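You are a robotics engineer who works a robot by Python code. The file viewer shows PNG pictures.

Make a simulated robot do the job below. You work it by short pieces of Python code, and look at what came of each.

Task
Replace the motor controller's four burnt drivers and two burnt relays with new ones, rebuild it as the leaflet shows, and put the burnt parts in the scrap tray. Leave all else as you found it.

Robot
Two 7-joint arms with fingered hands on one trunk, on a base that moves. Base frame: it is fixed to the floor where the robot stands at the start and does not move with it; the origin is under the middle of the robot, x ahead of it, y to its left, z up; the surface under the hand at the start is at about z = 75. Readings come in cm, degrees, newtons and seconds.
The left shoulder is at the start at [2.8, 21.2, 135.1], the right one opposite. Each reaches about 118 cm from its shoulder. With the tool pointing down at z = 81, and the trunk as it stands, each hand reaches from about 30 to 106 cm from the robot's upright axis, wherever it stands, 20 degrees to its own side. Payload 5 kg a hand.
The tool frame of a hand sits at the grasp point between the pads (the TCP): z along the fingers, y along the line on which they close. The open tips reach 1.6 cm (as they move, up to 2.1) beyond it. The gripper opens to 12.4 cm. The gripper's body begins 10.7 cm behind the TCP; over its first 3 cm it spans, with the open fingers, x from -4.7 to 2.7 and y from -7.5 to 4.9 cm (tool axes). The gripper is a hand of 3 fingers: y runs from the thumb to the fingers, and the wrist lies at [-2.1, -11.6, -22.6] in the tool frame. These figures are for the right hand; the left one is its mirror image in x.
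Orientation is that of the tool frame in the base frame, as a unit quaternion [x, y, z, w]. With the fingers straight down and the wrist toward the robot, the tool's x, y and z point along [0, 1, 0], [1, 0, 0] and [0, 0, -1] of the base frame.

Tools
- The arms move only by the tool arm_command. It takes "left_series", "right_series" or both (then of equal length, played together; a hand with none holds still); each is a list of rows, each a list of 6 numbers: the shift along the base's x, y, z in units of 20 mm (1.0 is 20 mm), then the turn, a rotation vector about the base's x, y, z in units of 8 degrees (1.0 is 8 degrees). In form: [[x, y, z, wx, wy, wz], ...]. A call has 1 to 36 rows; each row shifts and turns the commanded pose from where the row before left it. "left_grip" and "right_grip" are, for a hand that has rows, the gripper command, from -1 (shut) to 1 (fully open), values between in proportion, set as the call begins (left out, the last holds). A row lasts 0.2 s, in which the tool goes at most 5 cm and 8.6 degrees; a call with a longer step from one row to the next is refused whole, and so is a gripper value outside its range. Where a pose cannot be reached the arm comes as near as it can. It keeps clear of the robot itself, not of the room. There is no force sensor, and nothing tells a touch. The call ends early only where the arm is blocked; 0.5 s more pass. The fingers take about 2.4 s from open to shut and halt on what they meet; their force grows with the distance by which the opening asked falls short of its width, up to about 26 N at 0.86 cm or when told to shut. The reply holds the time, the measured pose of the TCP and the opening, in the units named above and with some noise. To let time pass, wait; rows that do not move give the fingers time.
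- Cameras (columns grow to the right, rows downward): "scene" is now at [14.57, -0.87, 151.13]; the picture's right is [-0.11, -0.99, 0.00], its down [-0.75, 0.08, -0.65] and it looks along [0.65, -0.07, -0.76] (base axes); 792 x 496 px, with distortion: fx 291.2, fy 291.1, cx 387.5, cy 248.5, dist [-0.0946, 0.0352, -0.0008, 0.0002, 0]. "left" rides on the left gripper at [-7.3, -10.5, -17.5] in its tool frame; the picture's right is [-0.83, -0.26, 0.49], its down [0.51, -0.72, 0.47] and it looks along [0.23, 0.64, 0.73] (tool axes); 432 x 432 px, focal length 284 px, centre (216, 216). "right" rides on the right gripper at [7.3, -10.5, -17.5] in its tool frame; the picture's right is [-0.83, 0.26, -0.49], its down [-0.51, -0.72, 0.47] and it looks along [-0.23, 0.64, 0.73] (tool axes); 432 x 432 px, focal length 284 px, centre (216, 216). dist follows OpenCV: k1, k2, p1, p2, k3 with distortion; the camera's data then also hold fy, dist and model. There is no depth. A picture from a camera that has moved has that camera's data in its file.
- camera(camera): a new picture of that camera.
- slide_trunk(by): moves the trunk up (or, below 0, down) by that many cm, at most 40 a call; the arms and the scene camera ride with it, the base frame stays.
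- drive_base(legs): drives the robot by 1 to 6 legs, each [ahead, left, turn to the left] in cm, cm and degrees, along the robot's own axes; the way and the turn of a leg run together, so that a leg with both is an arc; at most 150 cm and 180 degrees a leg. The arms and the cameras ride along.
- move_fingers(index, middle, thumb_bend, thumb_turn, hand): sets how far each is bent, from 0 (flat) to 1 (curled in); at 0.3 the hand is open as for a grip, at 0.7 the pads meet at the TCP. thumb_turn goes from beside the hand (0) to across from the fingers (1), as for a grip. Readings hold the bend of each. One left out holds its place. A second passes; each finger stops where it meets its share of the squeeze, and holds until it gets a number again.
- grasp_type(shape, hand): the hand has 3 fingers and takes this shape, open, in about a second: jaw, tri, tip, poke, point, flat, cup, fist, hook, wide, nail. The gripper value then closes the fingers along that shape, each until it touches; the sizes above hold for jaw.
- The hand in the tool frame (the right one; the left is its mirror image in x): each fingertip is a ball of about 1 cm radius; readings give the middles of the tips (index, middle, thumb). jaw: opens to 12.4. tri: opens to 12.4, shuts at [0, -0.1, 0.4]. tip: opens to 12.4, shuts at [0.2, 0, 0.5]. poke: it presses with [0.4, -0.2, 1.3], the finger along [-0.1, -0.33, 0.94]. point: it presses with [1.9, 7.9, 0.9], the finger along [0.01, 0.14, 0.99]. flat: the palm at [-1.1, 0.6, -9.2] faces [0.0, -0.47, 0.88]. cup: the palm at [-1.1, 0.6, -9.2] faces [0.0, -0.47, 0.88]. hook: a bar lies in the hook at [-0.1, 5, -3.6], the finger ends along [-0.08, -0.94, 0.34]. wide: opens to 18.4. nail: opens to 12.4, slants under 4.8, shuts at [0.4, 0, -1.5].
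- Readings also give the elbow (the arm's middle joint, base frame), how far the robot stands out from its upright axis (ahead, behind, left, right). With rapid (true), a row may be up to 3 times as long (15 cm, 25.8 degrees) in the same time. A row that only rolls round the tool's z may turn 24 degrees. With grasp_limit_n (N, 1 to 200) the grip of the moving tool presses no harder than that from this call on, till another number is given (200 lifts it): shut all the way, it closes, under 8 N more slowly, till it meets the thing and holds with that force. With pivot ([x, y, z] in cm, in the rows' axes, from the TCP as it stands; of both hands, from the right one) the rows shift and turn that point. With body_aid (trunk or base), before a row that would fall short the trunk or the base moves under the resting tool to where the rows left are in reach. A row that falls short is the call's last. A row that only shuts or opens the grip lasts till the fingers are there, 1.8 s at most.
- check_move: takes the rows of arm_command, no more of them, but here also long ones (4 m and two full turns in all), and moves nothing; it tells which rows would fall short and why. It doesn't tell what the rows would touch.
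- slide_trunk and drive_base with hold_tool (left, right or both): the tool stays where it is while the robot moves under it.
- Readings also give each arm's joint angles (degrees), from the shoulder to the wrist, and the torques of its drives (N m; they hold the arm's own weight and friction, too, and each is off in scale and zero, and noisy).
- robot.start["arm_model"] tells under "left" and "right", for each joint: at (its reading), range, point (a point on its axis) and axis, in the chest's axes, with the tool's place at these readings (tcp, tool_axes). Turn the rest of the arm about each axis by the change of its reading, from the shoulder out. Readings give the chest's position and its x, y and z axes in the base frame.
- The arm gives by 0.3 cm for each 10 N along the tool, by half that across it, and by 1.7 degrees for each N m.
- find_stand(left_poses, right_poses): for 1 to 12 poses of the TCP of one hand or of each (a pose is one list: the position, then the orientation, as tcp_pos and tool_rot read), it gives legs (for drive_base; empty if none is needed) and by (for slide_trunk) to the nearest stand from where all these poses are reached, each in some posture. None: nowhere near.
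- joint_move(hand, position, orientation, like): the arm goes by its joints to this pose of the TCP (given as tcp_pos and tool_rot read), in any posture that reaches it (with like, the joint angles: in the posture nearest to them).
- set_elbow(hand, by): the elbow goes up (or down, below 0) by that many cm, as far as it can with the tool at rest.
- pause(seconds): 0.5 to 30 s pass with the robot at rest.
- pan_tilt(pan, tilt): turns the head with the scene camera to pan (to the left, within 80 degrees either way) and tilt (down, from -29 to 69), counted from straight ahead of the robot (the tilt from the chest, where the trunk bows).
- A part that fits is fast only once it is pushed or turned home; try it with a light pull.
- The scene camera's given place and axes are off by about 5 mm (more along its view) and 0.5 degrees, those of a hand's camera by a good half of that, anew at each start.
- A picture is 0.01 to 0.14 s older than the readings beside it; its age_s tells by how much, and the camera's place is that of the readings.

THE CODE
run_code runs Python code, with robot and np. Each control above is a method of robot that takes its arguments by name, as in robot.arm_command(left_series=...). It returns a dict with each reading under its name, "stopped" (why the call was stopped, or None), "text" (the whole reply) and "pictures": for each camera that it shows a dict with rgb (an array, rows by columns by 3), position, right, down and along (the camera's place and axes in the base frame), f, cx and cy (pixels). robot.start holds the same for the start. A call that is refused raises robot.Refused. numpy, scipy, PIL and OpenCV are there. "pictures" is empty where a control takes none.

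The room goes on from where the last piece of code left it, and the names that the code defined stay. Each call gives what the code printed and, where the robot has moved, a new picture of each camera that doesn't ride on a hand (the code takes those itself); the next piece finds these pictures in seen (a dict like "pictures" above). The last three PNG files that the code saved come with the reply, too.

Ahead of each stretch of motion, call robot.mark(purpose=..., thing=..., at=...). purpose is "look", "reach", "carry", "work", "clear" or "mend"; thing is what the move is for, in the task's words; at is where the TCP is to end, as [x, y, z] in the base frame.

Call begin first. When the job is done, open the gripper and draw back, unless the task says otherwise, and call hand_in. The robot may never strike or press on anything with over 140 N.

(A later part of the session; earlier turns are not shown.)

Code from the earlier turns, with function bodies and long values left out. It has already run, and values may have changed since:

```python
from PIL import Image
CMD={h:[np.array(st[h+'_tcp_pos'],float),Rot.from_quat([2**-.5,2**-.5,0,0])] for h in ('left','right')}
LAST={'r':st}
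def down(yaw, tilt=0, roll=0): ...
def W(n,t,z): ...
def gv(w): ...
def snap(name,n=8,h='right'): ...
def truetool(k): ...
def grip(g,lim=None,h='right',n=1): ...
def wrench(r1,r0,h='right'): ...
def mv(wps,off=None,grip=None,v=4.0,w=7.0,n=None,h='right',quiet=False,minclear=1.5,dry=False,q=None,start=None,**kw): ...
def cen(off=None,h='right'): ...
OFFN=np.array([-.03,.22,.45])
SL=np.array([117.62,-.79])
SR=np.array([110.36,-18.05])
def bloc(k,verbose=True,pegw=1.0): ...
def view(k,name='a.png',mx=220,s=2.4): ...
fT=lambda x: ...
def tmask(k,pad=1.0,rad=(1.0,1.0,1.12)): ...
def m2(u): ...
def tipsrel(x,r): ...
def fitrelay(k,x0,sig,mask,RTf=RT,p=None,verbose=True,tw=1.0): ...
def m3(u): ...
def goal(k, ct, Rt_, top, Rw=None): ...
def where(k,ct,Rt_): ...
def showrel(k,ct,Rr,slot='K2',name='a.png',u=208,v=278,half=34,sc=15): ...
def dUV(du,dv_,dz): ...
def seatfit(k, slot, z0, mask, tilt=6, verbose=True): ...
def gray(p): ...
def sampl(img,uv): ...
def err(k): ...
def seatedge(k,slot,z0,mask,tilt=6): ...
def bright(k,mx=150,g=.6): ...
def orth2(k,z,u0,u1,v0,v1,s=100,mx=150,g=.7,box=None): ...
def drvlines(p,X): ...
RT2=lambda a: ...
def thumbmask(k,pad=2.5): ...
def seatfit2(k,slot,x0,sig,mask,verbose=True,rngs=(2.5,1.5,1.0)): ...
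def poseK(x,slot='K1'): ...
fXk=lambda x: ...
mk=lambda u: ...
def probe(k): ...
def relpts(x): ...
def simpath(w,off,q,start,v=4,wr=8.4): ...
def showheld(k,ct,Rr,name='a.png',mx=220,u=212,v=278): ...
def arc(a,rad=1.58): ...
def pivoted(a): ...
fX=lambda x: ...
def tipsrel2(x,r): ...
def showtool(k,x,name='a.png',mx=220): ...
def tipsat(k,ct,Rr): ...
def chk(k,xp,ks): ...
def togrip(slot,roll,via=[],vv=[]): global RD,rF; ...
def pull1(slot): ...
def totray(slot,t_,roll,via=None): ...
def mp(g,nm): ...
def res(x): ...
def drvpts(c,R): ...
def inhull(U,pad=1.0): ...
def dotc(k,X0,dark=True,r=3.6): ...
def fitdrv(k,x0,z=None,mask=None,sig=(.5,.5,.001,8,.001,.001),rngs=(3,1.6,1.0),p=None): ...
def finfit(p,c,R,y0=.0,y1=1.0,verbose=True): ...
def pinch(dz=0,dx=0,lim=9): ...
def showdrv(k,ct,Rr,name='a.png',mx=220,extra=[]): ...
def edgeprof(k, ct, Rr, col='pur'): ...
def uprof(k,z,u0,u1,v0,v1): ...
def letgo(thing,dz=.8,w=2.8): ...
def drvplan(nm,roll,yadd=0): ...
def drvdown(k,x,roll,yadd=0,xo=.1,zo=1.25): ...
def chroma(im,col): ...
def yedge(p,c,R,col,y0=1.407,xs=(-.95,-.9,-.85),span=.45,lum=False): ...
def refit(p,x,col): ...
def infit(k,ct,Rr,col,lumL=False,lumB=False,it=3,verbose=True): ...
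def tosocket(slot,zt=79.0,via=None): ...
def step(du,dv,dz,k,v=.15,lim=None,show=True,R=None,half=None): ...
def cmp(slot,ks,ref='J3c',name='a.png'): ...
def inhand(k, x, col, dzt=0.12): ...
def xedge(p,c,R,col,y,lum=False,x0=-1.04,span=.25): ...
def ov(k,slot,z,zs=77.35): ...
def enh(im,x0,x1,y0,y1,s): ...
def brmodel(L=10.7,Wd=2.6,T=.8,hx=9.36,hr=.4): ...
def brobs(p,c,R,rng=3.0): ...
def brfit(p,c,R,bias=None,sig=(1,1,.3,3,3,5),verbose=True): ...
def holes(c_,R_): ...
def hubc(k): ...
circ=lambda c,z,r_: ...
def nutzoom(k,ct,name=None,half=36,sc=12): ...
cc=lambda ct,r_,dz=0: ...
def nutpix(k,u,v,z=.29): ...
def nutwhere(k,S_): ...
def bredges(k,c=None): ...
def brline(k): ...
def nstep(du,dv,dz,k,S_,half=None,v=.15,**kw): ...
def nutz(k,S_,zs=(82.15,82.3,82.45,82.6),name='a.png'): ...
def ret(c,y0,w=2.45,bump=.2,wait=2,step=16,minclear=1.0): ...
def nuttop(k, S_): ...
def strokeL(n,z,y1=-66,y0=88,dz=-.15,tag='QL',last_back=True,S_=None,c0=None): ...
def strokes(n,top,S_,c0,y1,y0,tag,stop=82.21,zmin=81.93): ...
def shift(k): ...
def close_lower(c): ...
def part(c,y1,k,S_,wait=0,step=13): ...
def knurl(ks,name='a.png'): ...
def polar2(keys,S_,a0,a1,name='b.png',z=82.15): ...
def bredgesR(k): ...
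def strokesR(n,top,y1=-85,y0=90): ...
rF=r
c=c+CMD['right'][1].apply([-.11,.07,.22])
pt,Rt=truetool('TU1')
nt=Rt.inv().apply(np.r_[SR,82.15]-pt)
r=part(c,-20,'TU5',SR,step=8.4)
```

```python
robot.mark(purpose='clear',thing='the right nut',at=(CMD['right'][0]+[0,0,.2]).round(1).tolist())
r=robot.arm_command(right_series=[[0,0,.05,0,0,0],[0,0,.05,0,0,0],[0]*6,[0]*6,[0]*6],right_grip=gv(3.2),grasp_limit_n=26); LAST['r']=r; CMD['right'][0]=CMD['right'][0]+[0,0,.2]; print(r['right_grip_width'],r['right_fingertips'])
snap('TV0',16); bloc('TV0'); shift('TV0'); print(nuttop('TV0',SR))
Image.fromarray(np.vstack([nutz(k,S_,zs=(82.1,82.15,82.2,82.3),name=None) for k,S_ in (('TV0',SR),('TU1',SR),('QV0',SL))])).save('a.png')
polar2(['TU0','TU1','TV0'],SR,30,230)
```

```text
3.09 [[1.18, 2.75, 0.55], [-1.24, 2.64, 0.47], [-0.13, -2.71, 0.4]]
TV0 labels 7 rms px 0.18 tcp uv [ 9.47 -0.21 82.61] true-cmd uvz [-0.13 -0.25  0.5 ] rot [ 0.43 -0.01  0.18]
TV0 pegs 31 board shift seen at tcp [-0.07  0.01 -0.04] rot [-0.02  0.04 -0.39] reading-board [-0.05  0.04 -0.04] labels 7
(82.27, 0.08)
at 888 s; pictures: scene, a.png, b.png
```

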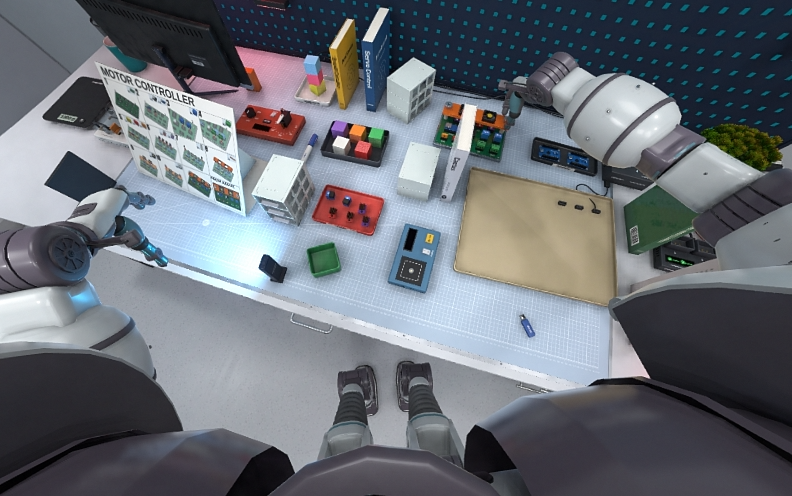

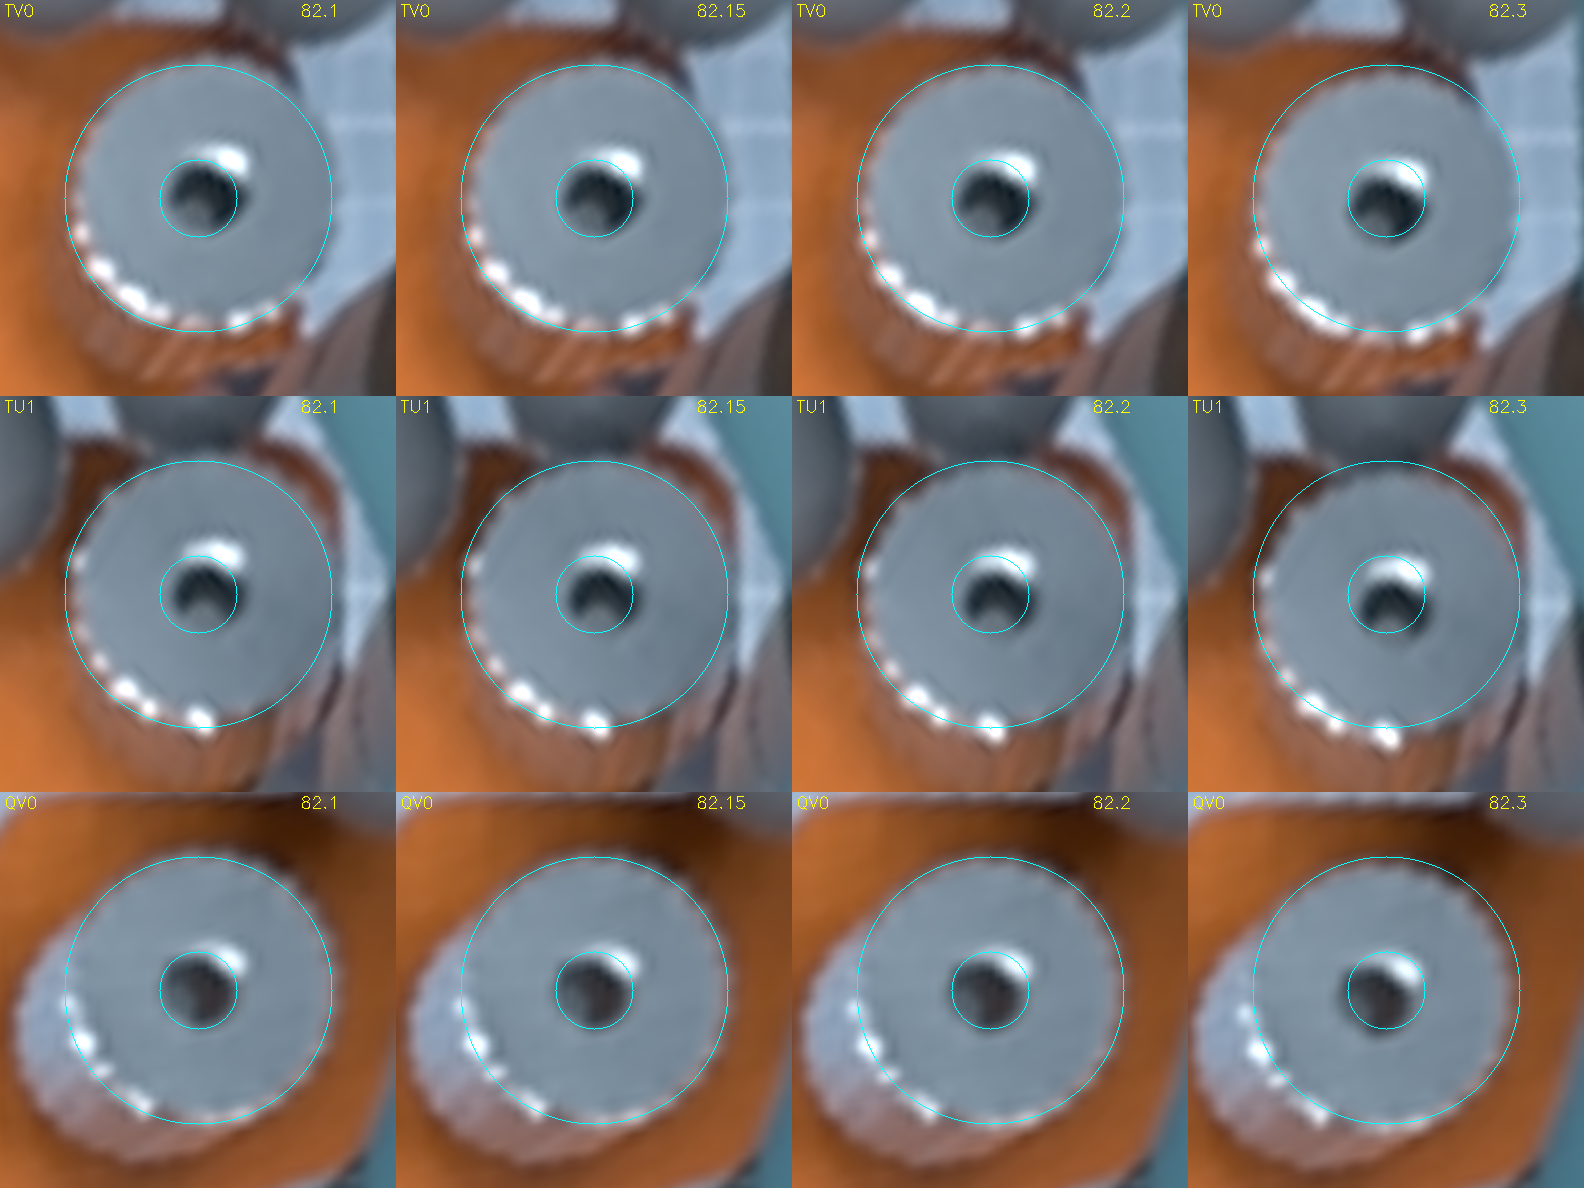

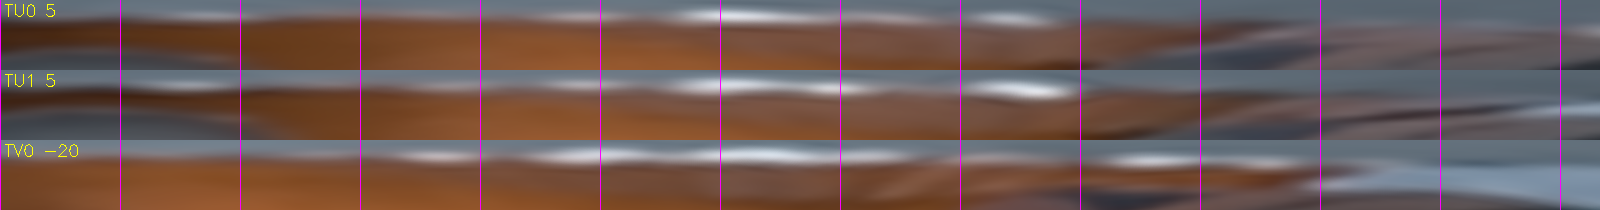

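```python
import inspect
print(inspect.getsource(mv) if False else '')
c=cen(OFFN)
print('c',c,'OFFN',OFFN,'grip',grip)
print(W(100,20,92),W(85,14,96))
try:
    r=mv([(c+np.array([0,0,4.]),None),(W(100,20,92),None),(W(85,14,96),None)],OFFN,dry=True)
    print(r if not isinstance(r,dict) else list(r.keys()))
except Exception as e:
    print('ERR',repr(e))
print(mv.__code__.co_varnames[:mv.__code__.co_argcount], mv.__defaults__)
print({k:LAST[k] for k in LAST if k not in('pictures','text')})
```

```text
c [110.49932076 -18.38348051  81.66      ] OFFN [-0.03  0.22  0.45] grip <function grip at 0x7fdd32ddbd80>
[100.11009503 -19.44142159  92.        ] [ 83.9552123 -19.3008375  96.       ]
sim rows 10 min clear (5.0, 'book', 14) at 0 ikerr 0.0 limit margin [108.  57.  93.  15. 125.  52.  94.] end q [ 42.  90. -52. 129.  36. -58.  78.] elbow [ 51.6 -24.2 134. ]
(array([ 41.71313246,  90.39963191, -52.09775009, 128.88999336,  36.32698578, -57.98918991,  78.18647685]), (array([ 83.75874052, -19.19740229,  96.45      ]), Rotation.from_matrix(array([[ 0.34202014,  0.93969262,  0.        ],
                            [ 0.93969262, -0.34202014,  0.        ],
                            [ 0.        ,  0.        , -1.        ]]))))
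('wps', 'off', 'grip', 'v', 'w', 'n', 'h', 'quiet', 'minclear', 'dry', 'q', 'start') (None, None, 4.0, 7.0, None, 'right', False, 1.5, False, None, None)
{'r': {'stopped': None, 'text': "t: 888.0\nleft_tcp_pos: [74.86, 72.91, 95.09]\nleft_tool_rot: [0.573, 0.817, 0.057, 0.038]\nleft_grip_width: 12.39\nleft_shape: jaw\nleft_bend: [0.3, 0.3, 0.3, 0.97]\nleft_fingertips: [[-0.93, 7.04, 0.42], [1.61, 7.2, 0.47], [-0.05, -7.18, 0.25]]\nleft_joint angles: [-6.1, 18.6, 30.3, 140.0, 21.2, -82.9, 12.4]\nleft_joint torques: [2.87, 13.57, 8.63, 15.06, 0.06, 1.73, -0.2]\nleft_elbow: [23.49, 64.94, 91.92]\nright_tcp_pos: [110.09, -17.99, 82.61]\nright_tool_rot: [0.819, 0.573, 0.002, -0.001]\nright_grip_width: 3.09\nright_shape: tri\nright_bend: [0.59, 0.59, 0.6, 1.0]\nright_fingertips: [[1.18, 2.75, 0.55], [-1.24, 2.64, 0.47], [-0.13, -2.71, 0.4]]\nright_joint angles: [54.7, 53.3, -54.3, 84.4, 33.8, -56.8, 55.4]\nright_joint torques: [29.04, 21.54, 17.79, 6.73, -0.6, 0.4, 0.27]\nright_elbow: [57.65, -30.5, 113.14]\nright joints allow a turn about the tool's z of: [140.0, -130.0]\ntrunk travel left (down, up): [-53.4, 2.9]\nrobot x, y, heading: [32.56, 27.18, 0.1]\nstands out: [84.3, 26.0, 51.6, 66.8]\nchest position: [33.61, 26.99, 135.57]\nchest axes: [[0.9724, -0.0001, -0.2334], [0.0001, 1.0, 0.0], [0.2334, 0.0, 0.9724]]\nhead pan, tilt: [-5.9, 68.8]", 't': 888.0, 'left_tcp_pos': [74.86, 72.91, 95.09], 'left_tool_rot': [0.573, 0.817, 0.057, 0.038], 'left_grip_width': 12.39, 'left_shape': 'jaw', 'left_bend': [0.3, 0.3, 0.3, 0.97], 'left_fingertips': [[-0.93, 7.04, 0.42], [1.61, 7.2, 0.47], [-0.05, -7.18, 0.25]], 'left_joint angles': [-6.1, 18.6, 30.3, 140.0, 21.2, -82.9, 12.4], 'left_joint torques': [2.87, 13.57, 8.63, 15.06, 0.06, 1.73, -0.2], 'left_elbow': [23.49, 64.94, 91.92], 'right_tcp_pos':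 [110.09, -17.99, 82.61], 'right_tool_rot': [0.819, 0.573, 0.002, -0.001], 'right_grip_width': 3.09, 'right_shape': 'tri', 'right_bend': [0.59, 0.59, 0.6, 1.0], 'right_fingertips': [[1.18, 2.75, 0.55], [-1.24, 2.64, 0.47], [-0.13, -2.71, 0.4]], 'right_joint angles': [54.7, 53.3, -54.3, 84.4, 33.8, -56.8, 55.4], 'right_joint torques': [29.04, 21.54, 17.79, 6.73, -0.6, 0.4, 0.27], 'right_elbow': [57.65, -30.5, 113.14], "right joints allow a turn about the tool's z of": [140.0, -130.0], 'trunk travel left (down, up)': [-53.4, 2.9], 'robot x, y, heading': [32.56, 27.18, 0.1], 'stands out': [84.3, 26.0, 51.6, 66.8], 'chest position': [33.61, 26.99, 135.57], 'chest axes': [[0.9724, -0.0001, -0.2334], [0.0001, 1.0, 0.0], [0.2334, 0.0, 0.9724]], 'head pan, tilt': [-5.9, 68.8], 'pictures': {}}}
at 888 s; pictures: none, as the robot has not moved
```

```python
robot.mark(purpose='clear',thing='right nut of the motor controller',at=[83.8,-19.2,96.5])
c=cen(OFFN)
r=mv([(c+np.array([0,0,5.]),None)],OFFN,v=2.0)
print(LAST['r']['right_tcp_pos'],LAST['r']['right_grip_width'],LAST['r']['stopped'])
p=robot.camera(camera='right')['pictures']['right']
from PIL import Image
Image.fromarray(p['rgb']).resize((1080,1080),Image.LANCZOS).save('fin_hand1.png')
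print(mv([(W(100,20,92),None),(W(85,14,96),None)],OFFN,grip=1,dry=True)[0])
```

```text
sim rows 3 min clear (4.8, 'book', 14) at 0 ikerr 0.0 limit margin [113.  77.  93.  57. 128.  55. 118.] end q [ 57.  55. -53.  87.  36. -60.  54.] elbow [ 65.2  -7.5 115.1]
right t 889.0 tcp [110.04, -17.95, 87.5] err [-0.26  0.33  0.39] [ 0.2 -0.1 -0. ] w 3.12 elbow [57.41, -31.98, 115.43] q [57.2, 55.5, -53.9, 88.2, 36.5, -60.7, 54.8]
   tips [1.19, 2.6, 0.47] [-0.1, -2.69, 0.39] tq [29.79, 20.13, 19.53, 6.12, -0.56, 0.33, 0.22]
[110.04, -17.95, 87.5] 3.12 None
sim rows 9 min clear (7.2, 'book', 14) at 0 ikerr 0.0 limit margin [108.  57.  93.  15. 125.  52.  94.] end q [ 42.  90. -53. 129.  36. -58.  78.] elbow [ 51.6 -24.2 134. ]
[ 42.39297804  90.39595178 -52.77427644 128.88997906  36.32755043 -57.9929377   78.18055238]
at 889 s; pictures: scene, fin_hand1.png
```

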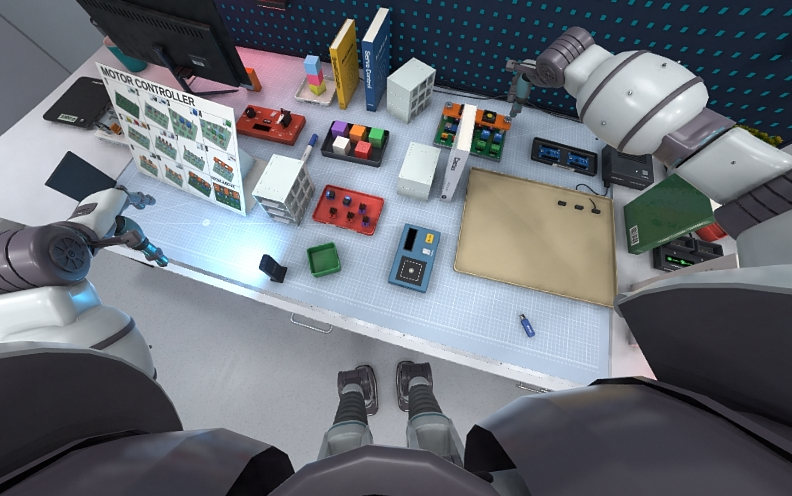

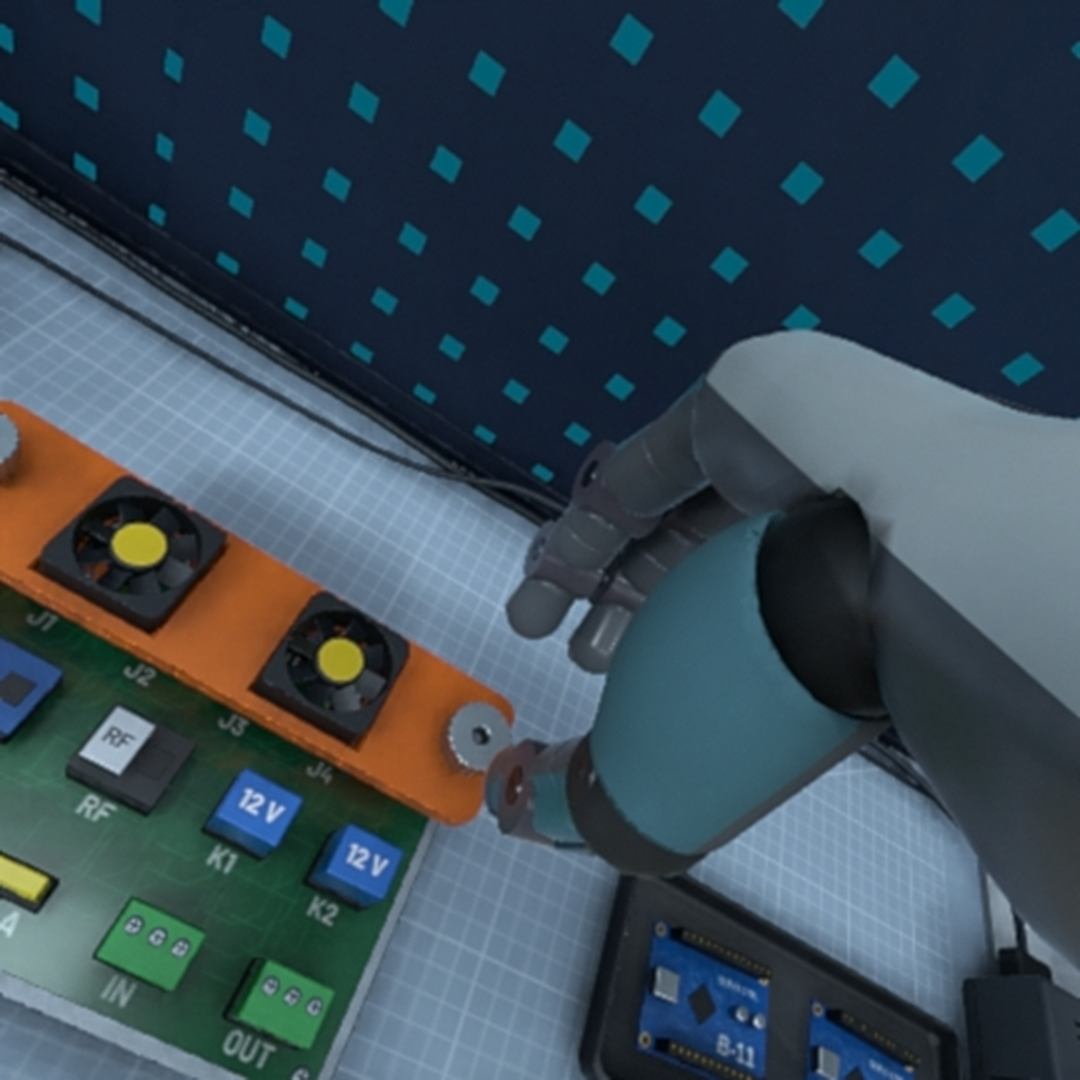

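```python
robot.mark(purpose='clear',thing='motor controller',at=[83.8,-19.2,96.5])
r=mv([(W(100,20,92),None),(W(85,14,96),None)],OFFN,grip=1)
print(LAST['r']['right_tcp_pos'],LAST['r']['right_grip_width'],LAST['r']['stopped'])
p=robot.camera(camera='right')['pictures']['right']
Image.fromarray(p['rgb']).resize((1080,1080),Image.LANCZOS).save('fin_hand2.png')
s=robot.camera(camera='scene')['pictures']['scene']
im=Image.fromarray(s['rgb'])
im.crop((230,20,630,300)).resize((1600,1120),Image.LANCZOS).save('fin_scene.png')
Image.fromarray(robot.start['pictures']['scene']['rgb']).resize((1584,992),Image.LANCZOS).save('start_scene.png')
```

```text
sim rows 9 min clear (7.2, 'book', 14) at 0 ikerr 0.0 limit margin [108.  57.  93.  15. 125.  52.  94.] end q [ 42.  90. -53. 129.  36. -58.  78.] elbow [ 51.6 -24.2 134. ]
right t 891.3 tcp [83.34, -18.87, 96.83] err [-0.42  0.33  0.38] [0. 0. 0.] w 12.27 elbow [38.65, -41.92, 134.43] q [41.2, 90.7, -51.5, 129.9, 36.3, -58.6, 78.8]
   tips [1.32, 7.09, 0.4] [-0.12, -7.34, 0.19] tq [12.53, 30.92, 17.35, 2.48, -0.84, -0.17, 0.33]
[83.34, -18.87, 96.83] 12.27 None
at 891 s; pictures: scene, fin_hand2.png, fin_scene.png, start_scene.png
```

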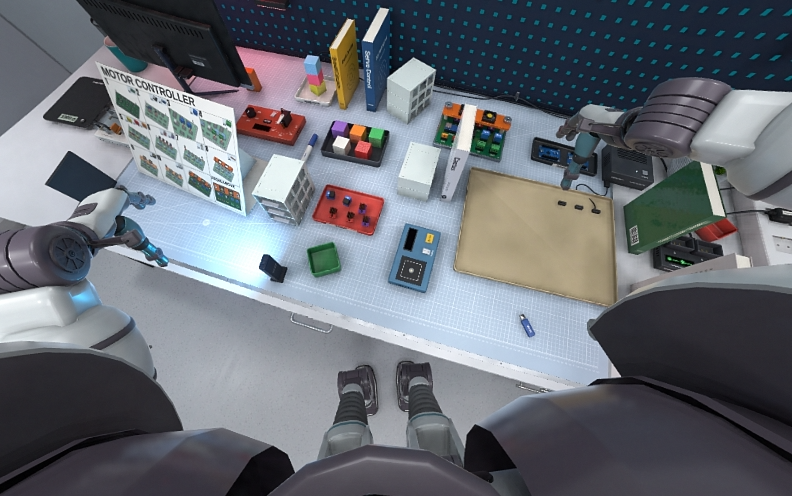

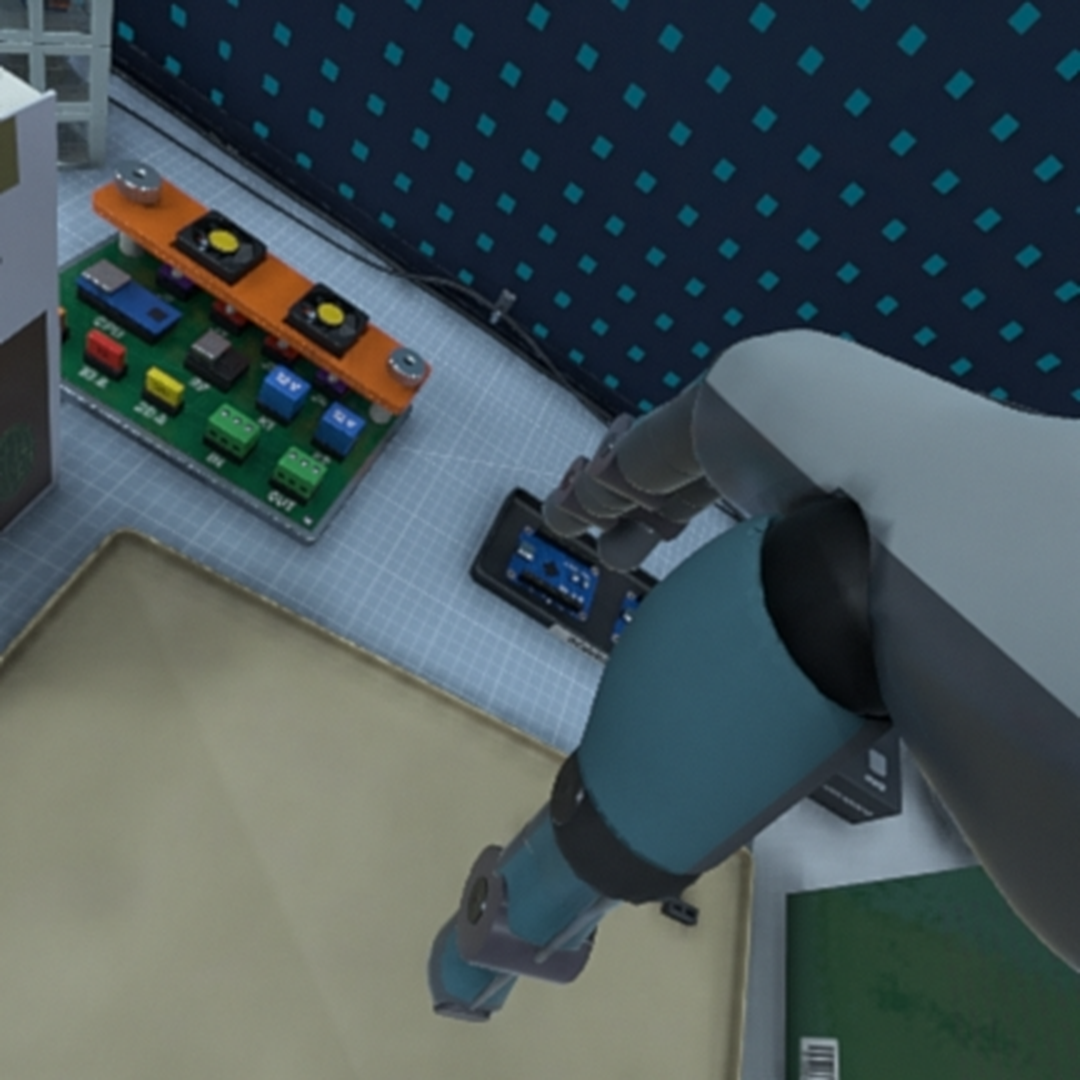

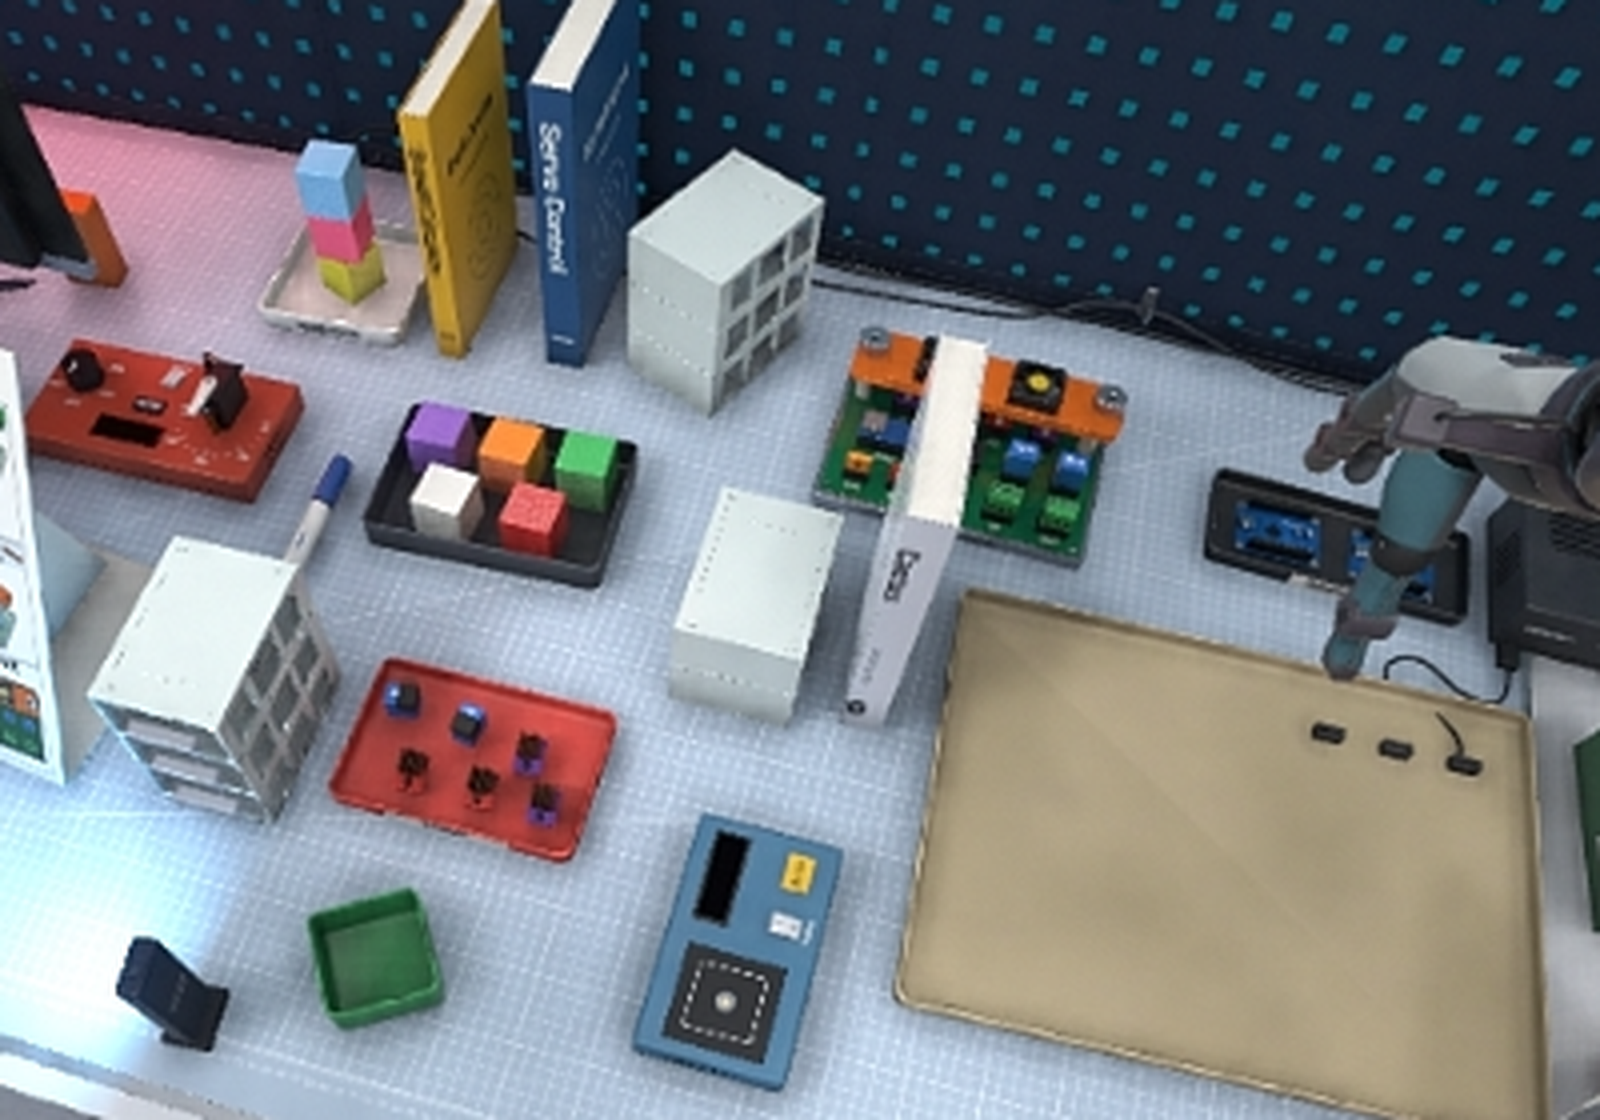

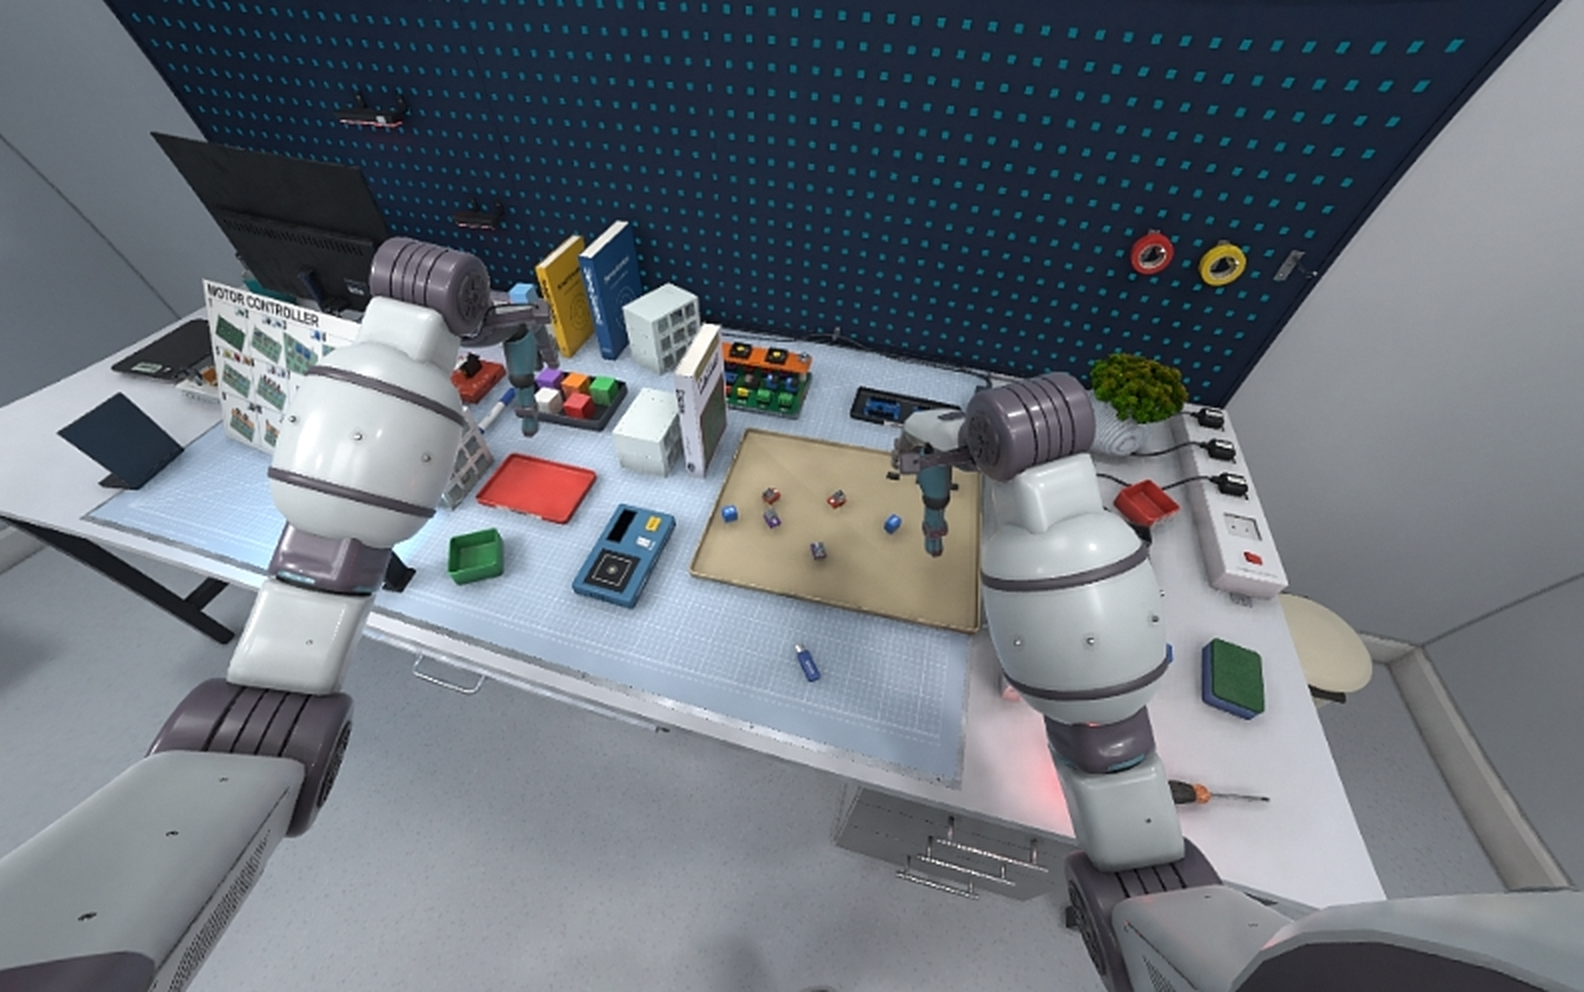

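Request:
hand_in()

```text
Handed in.
```

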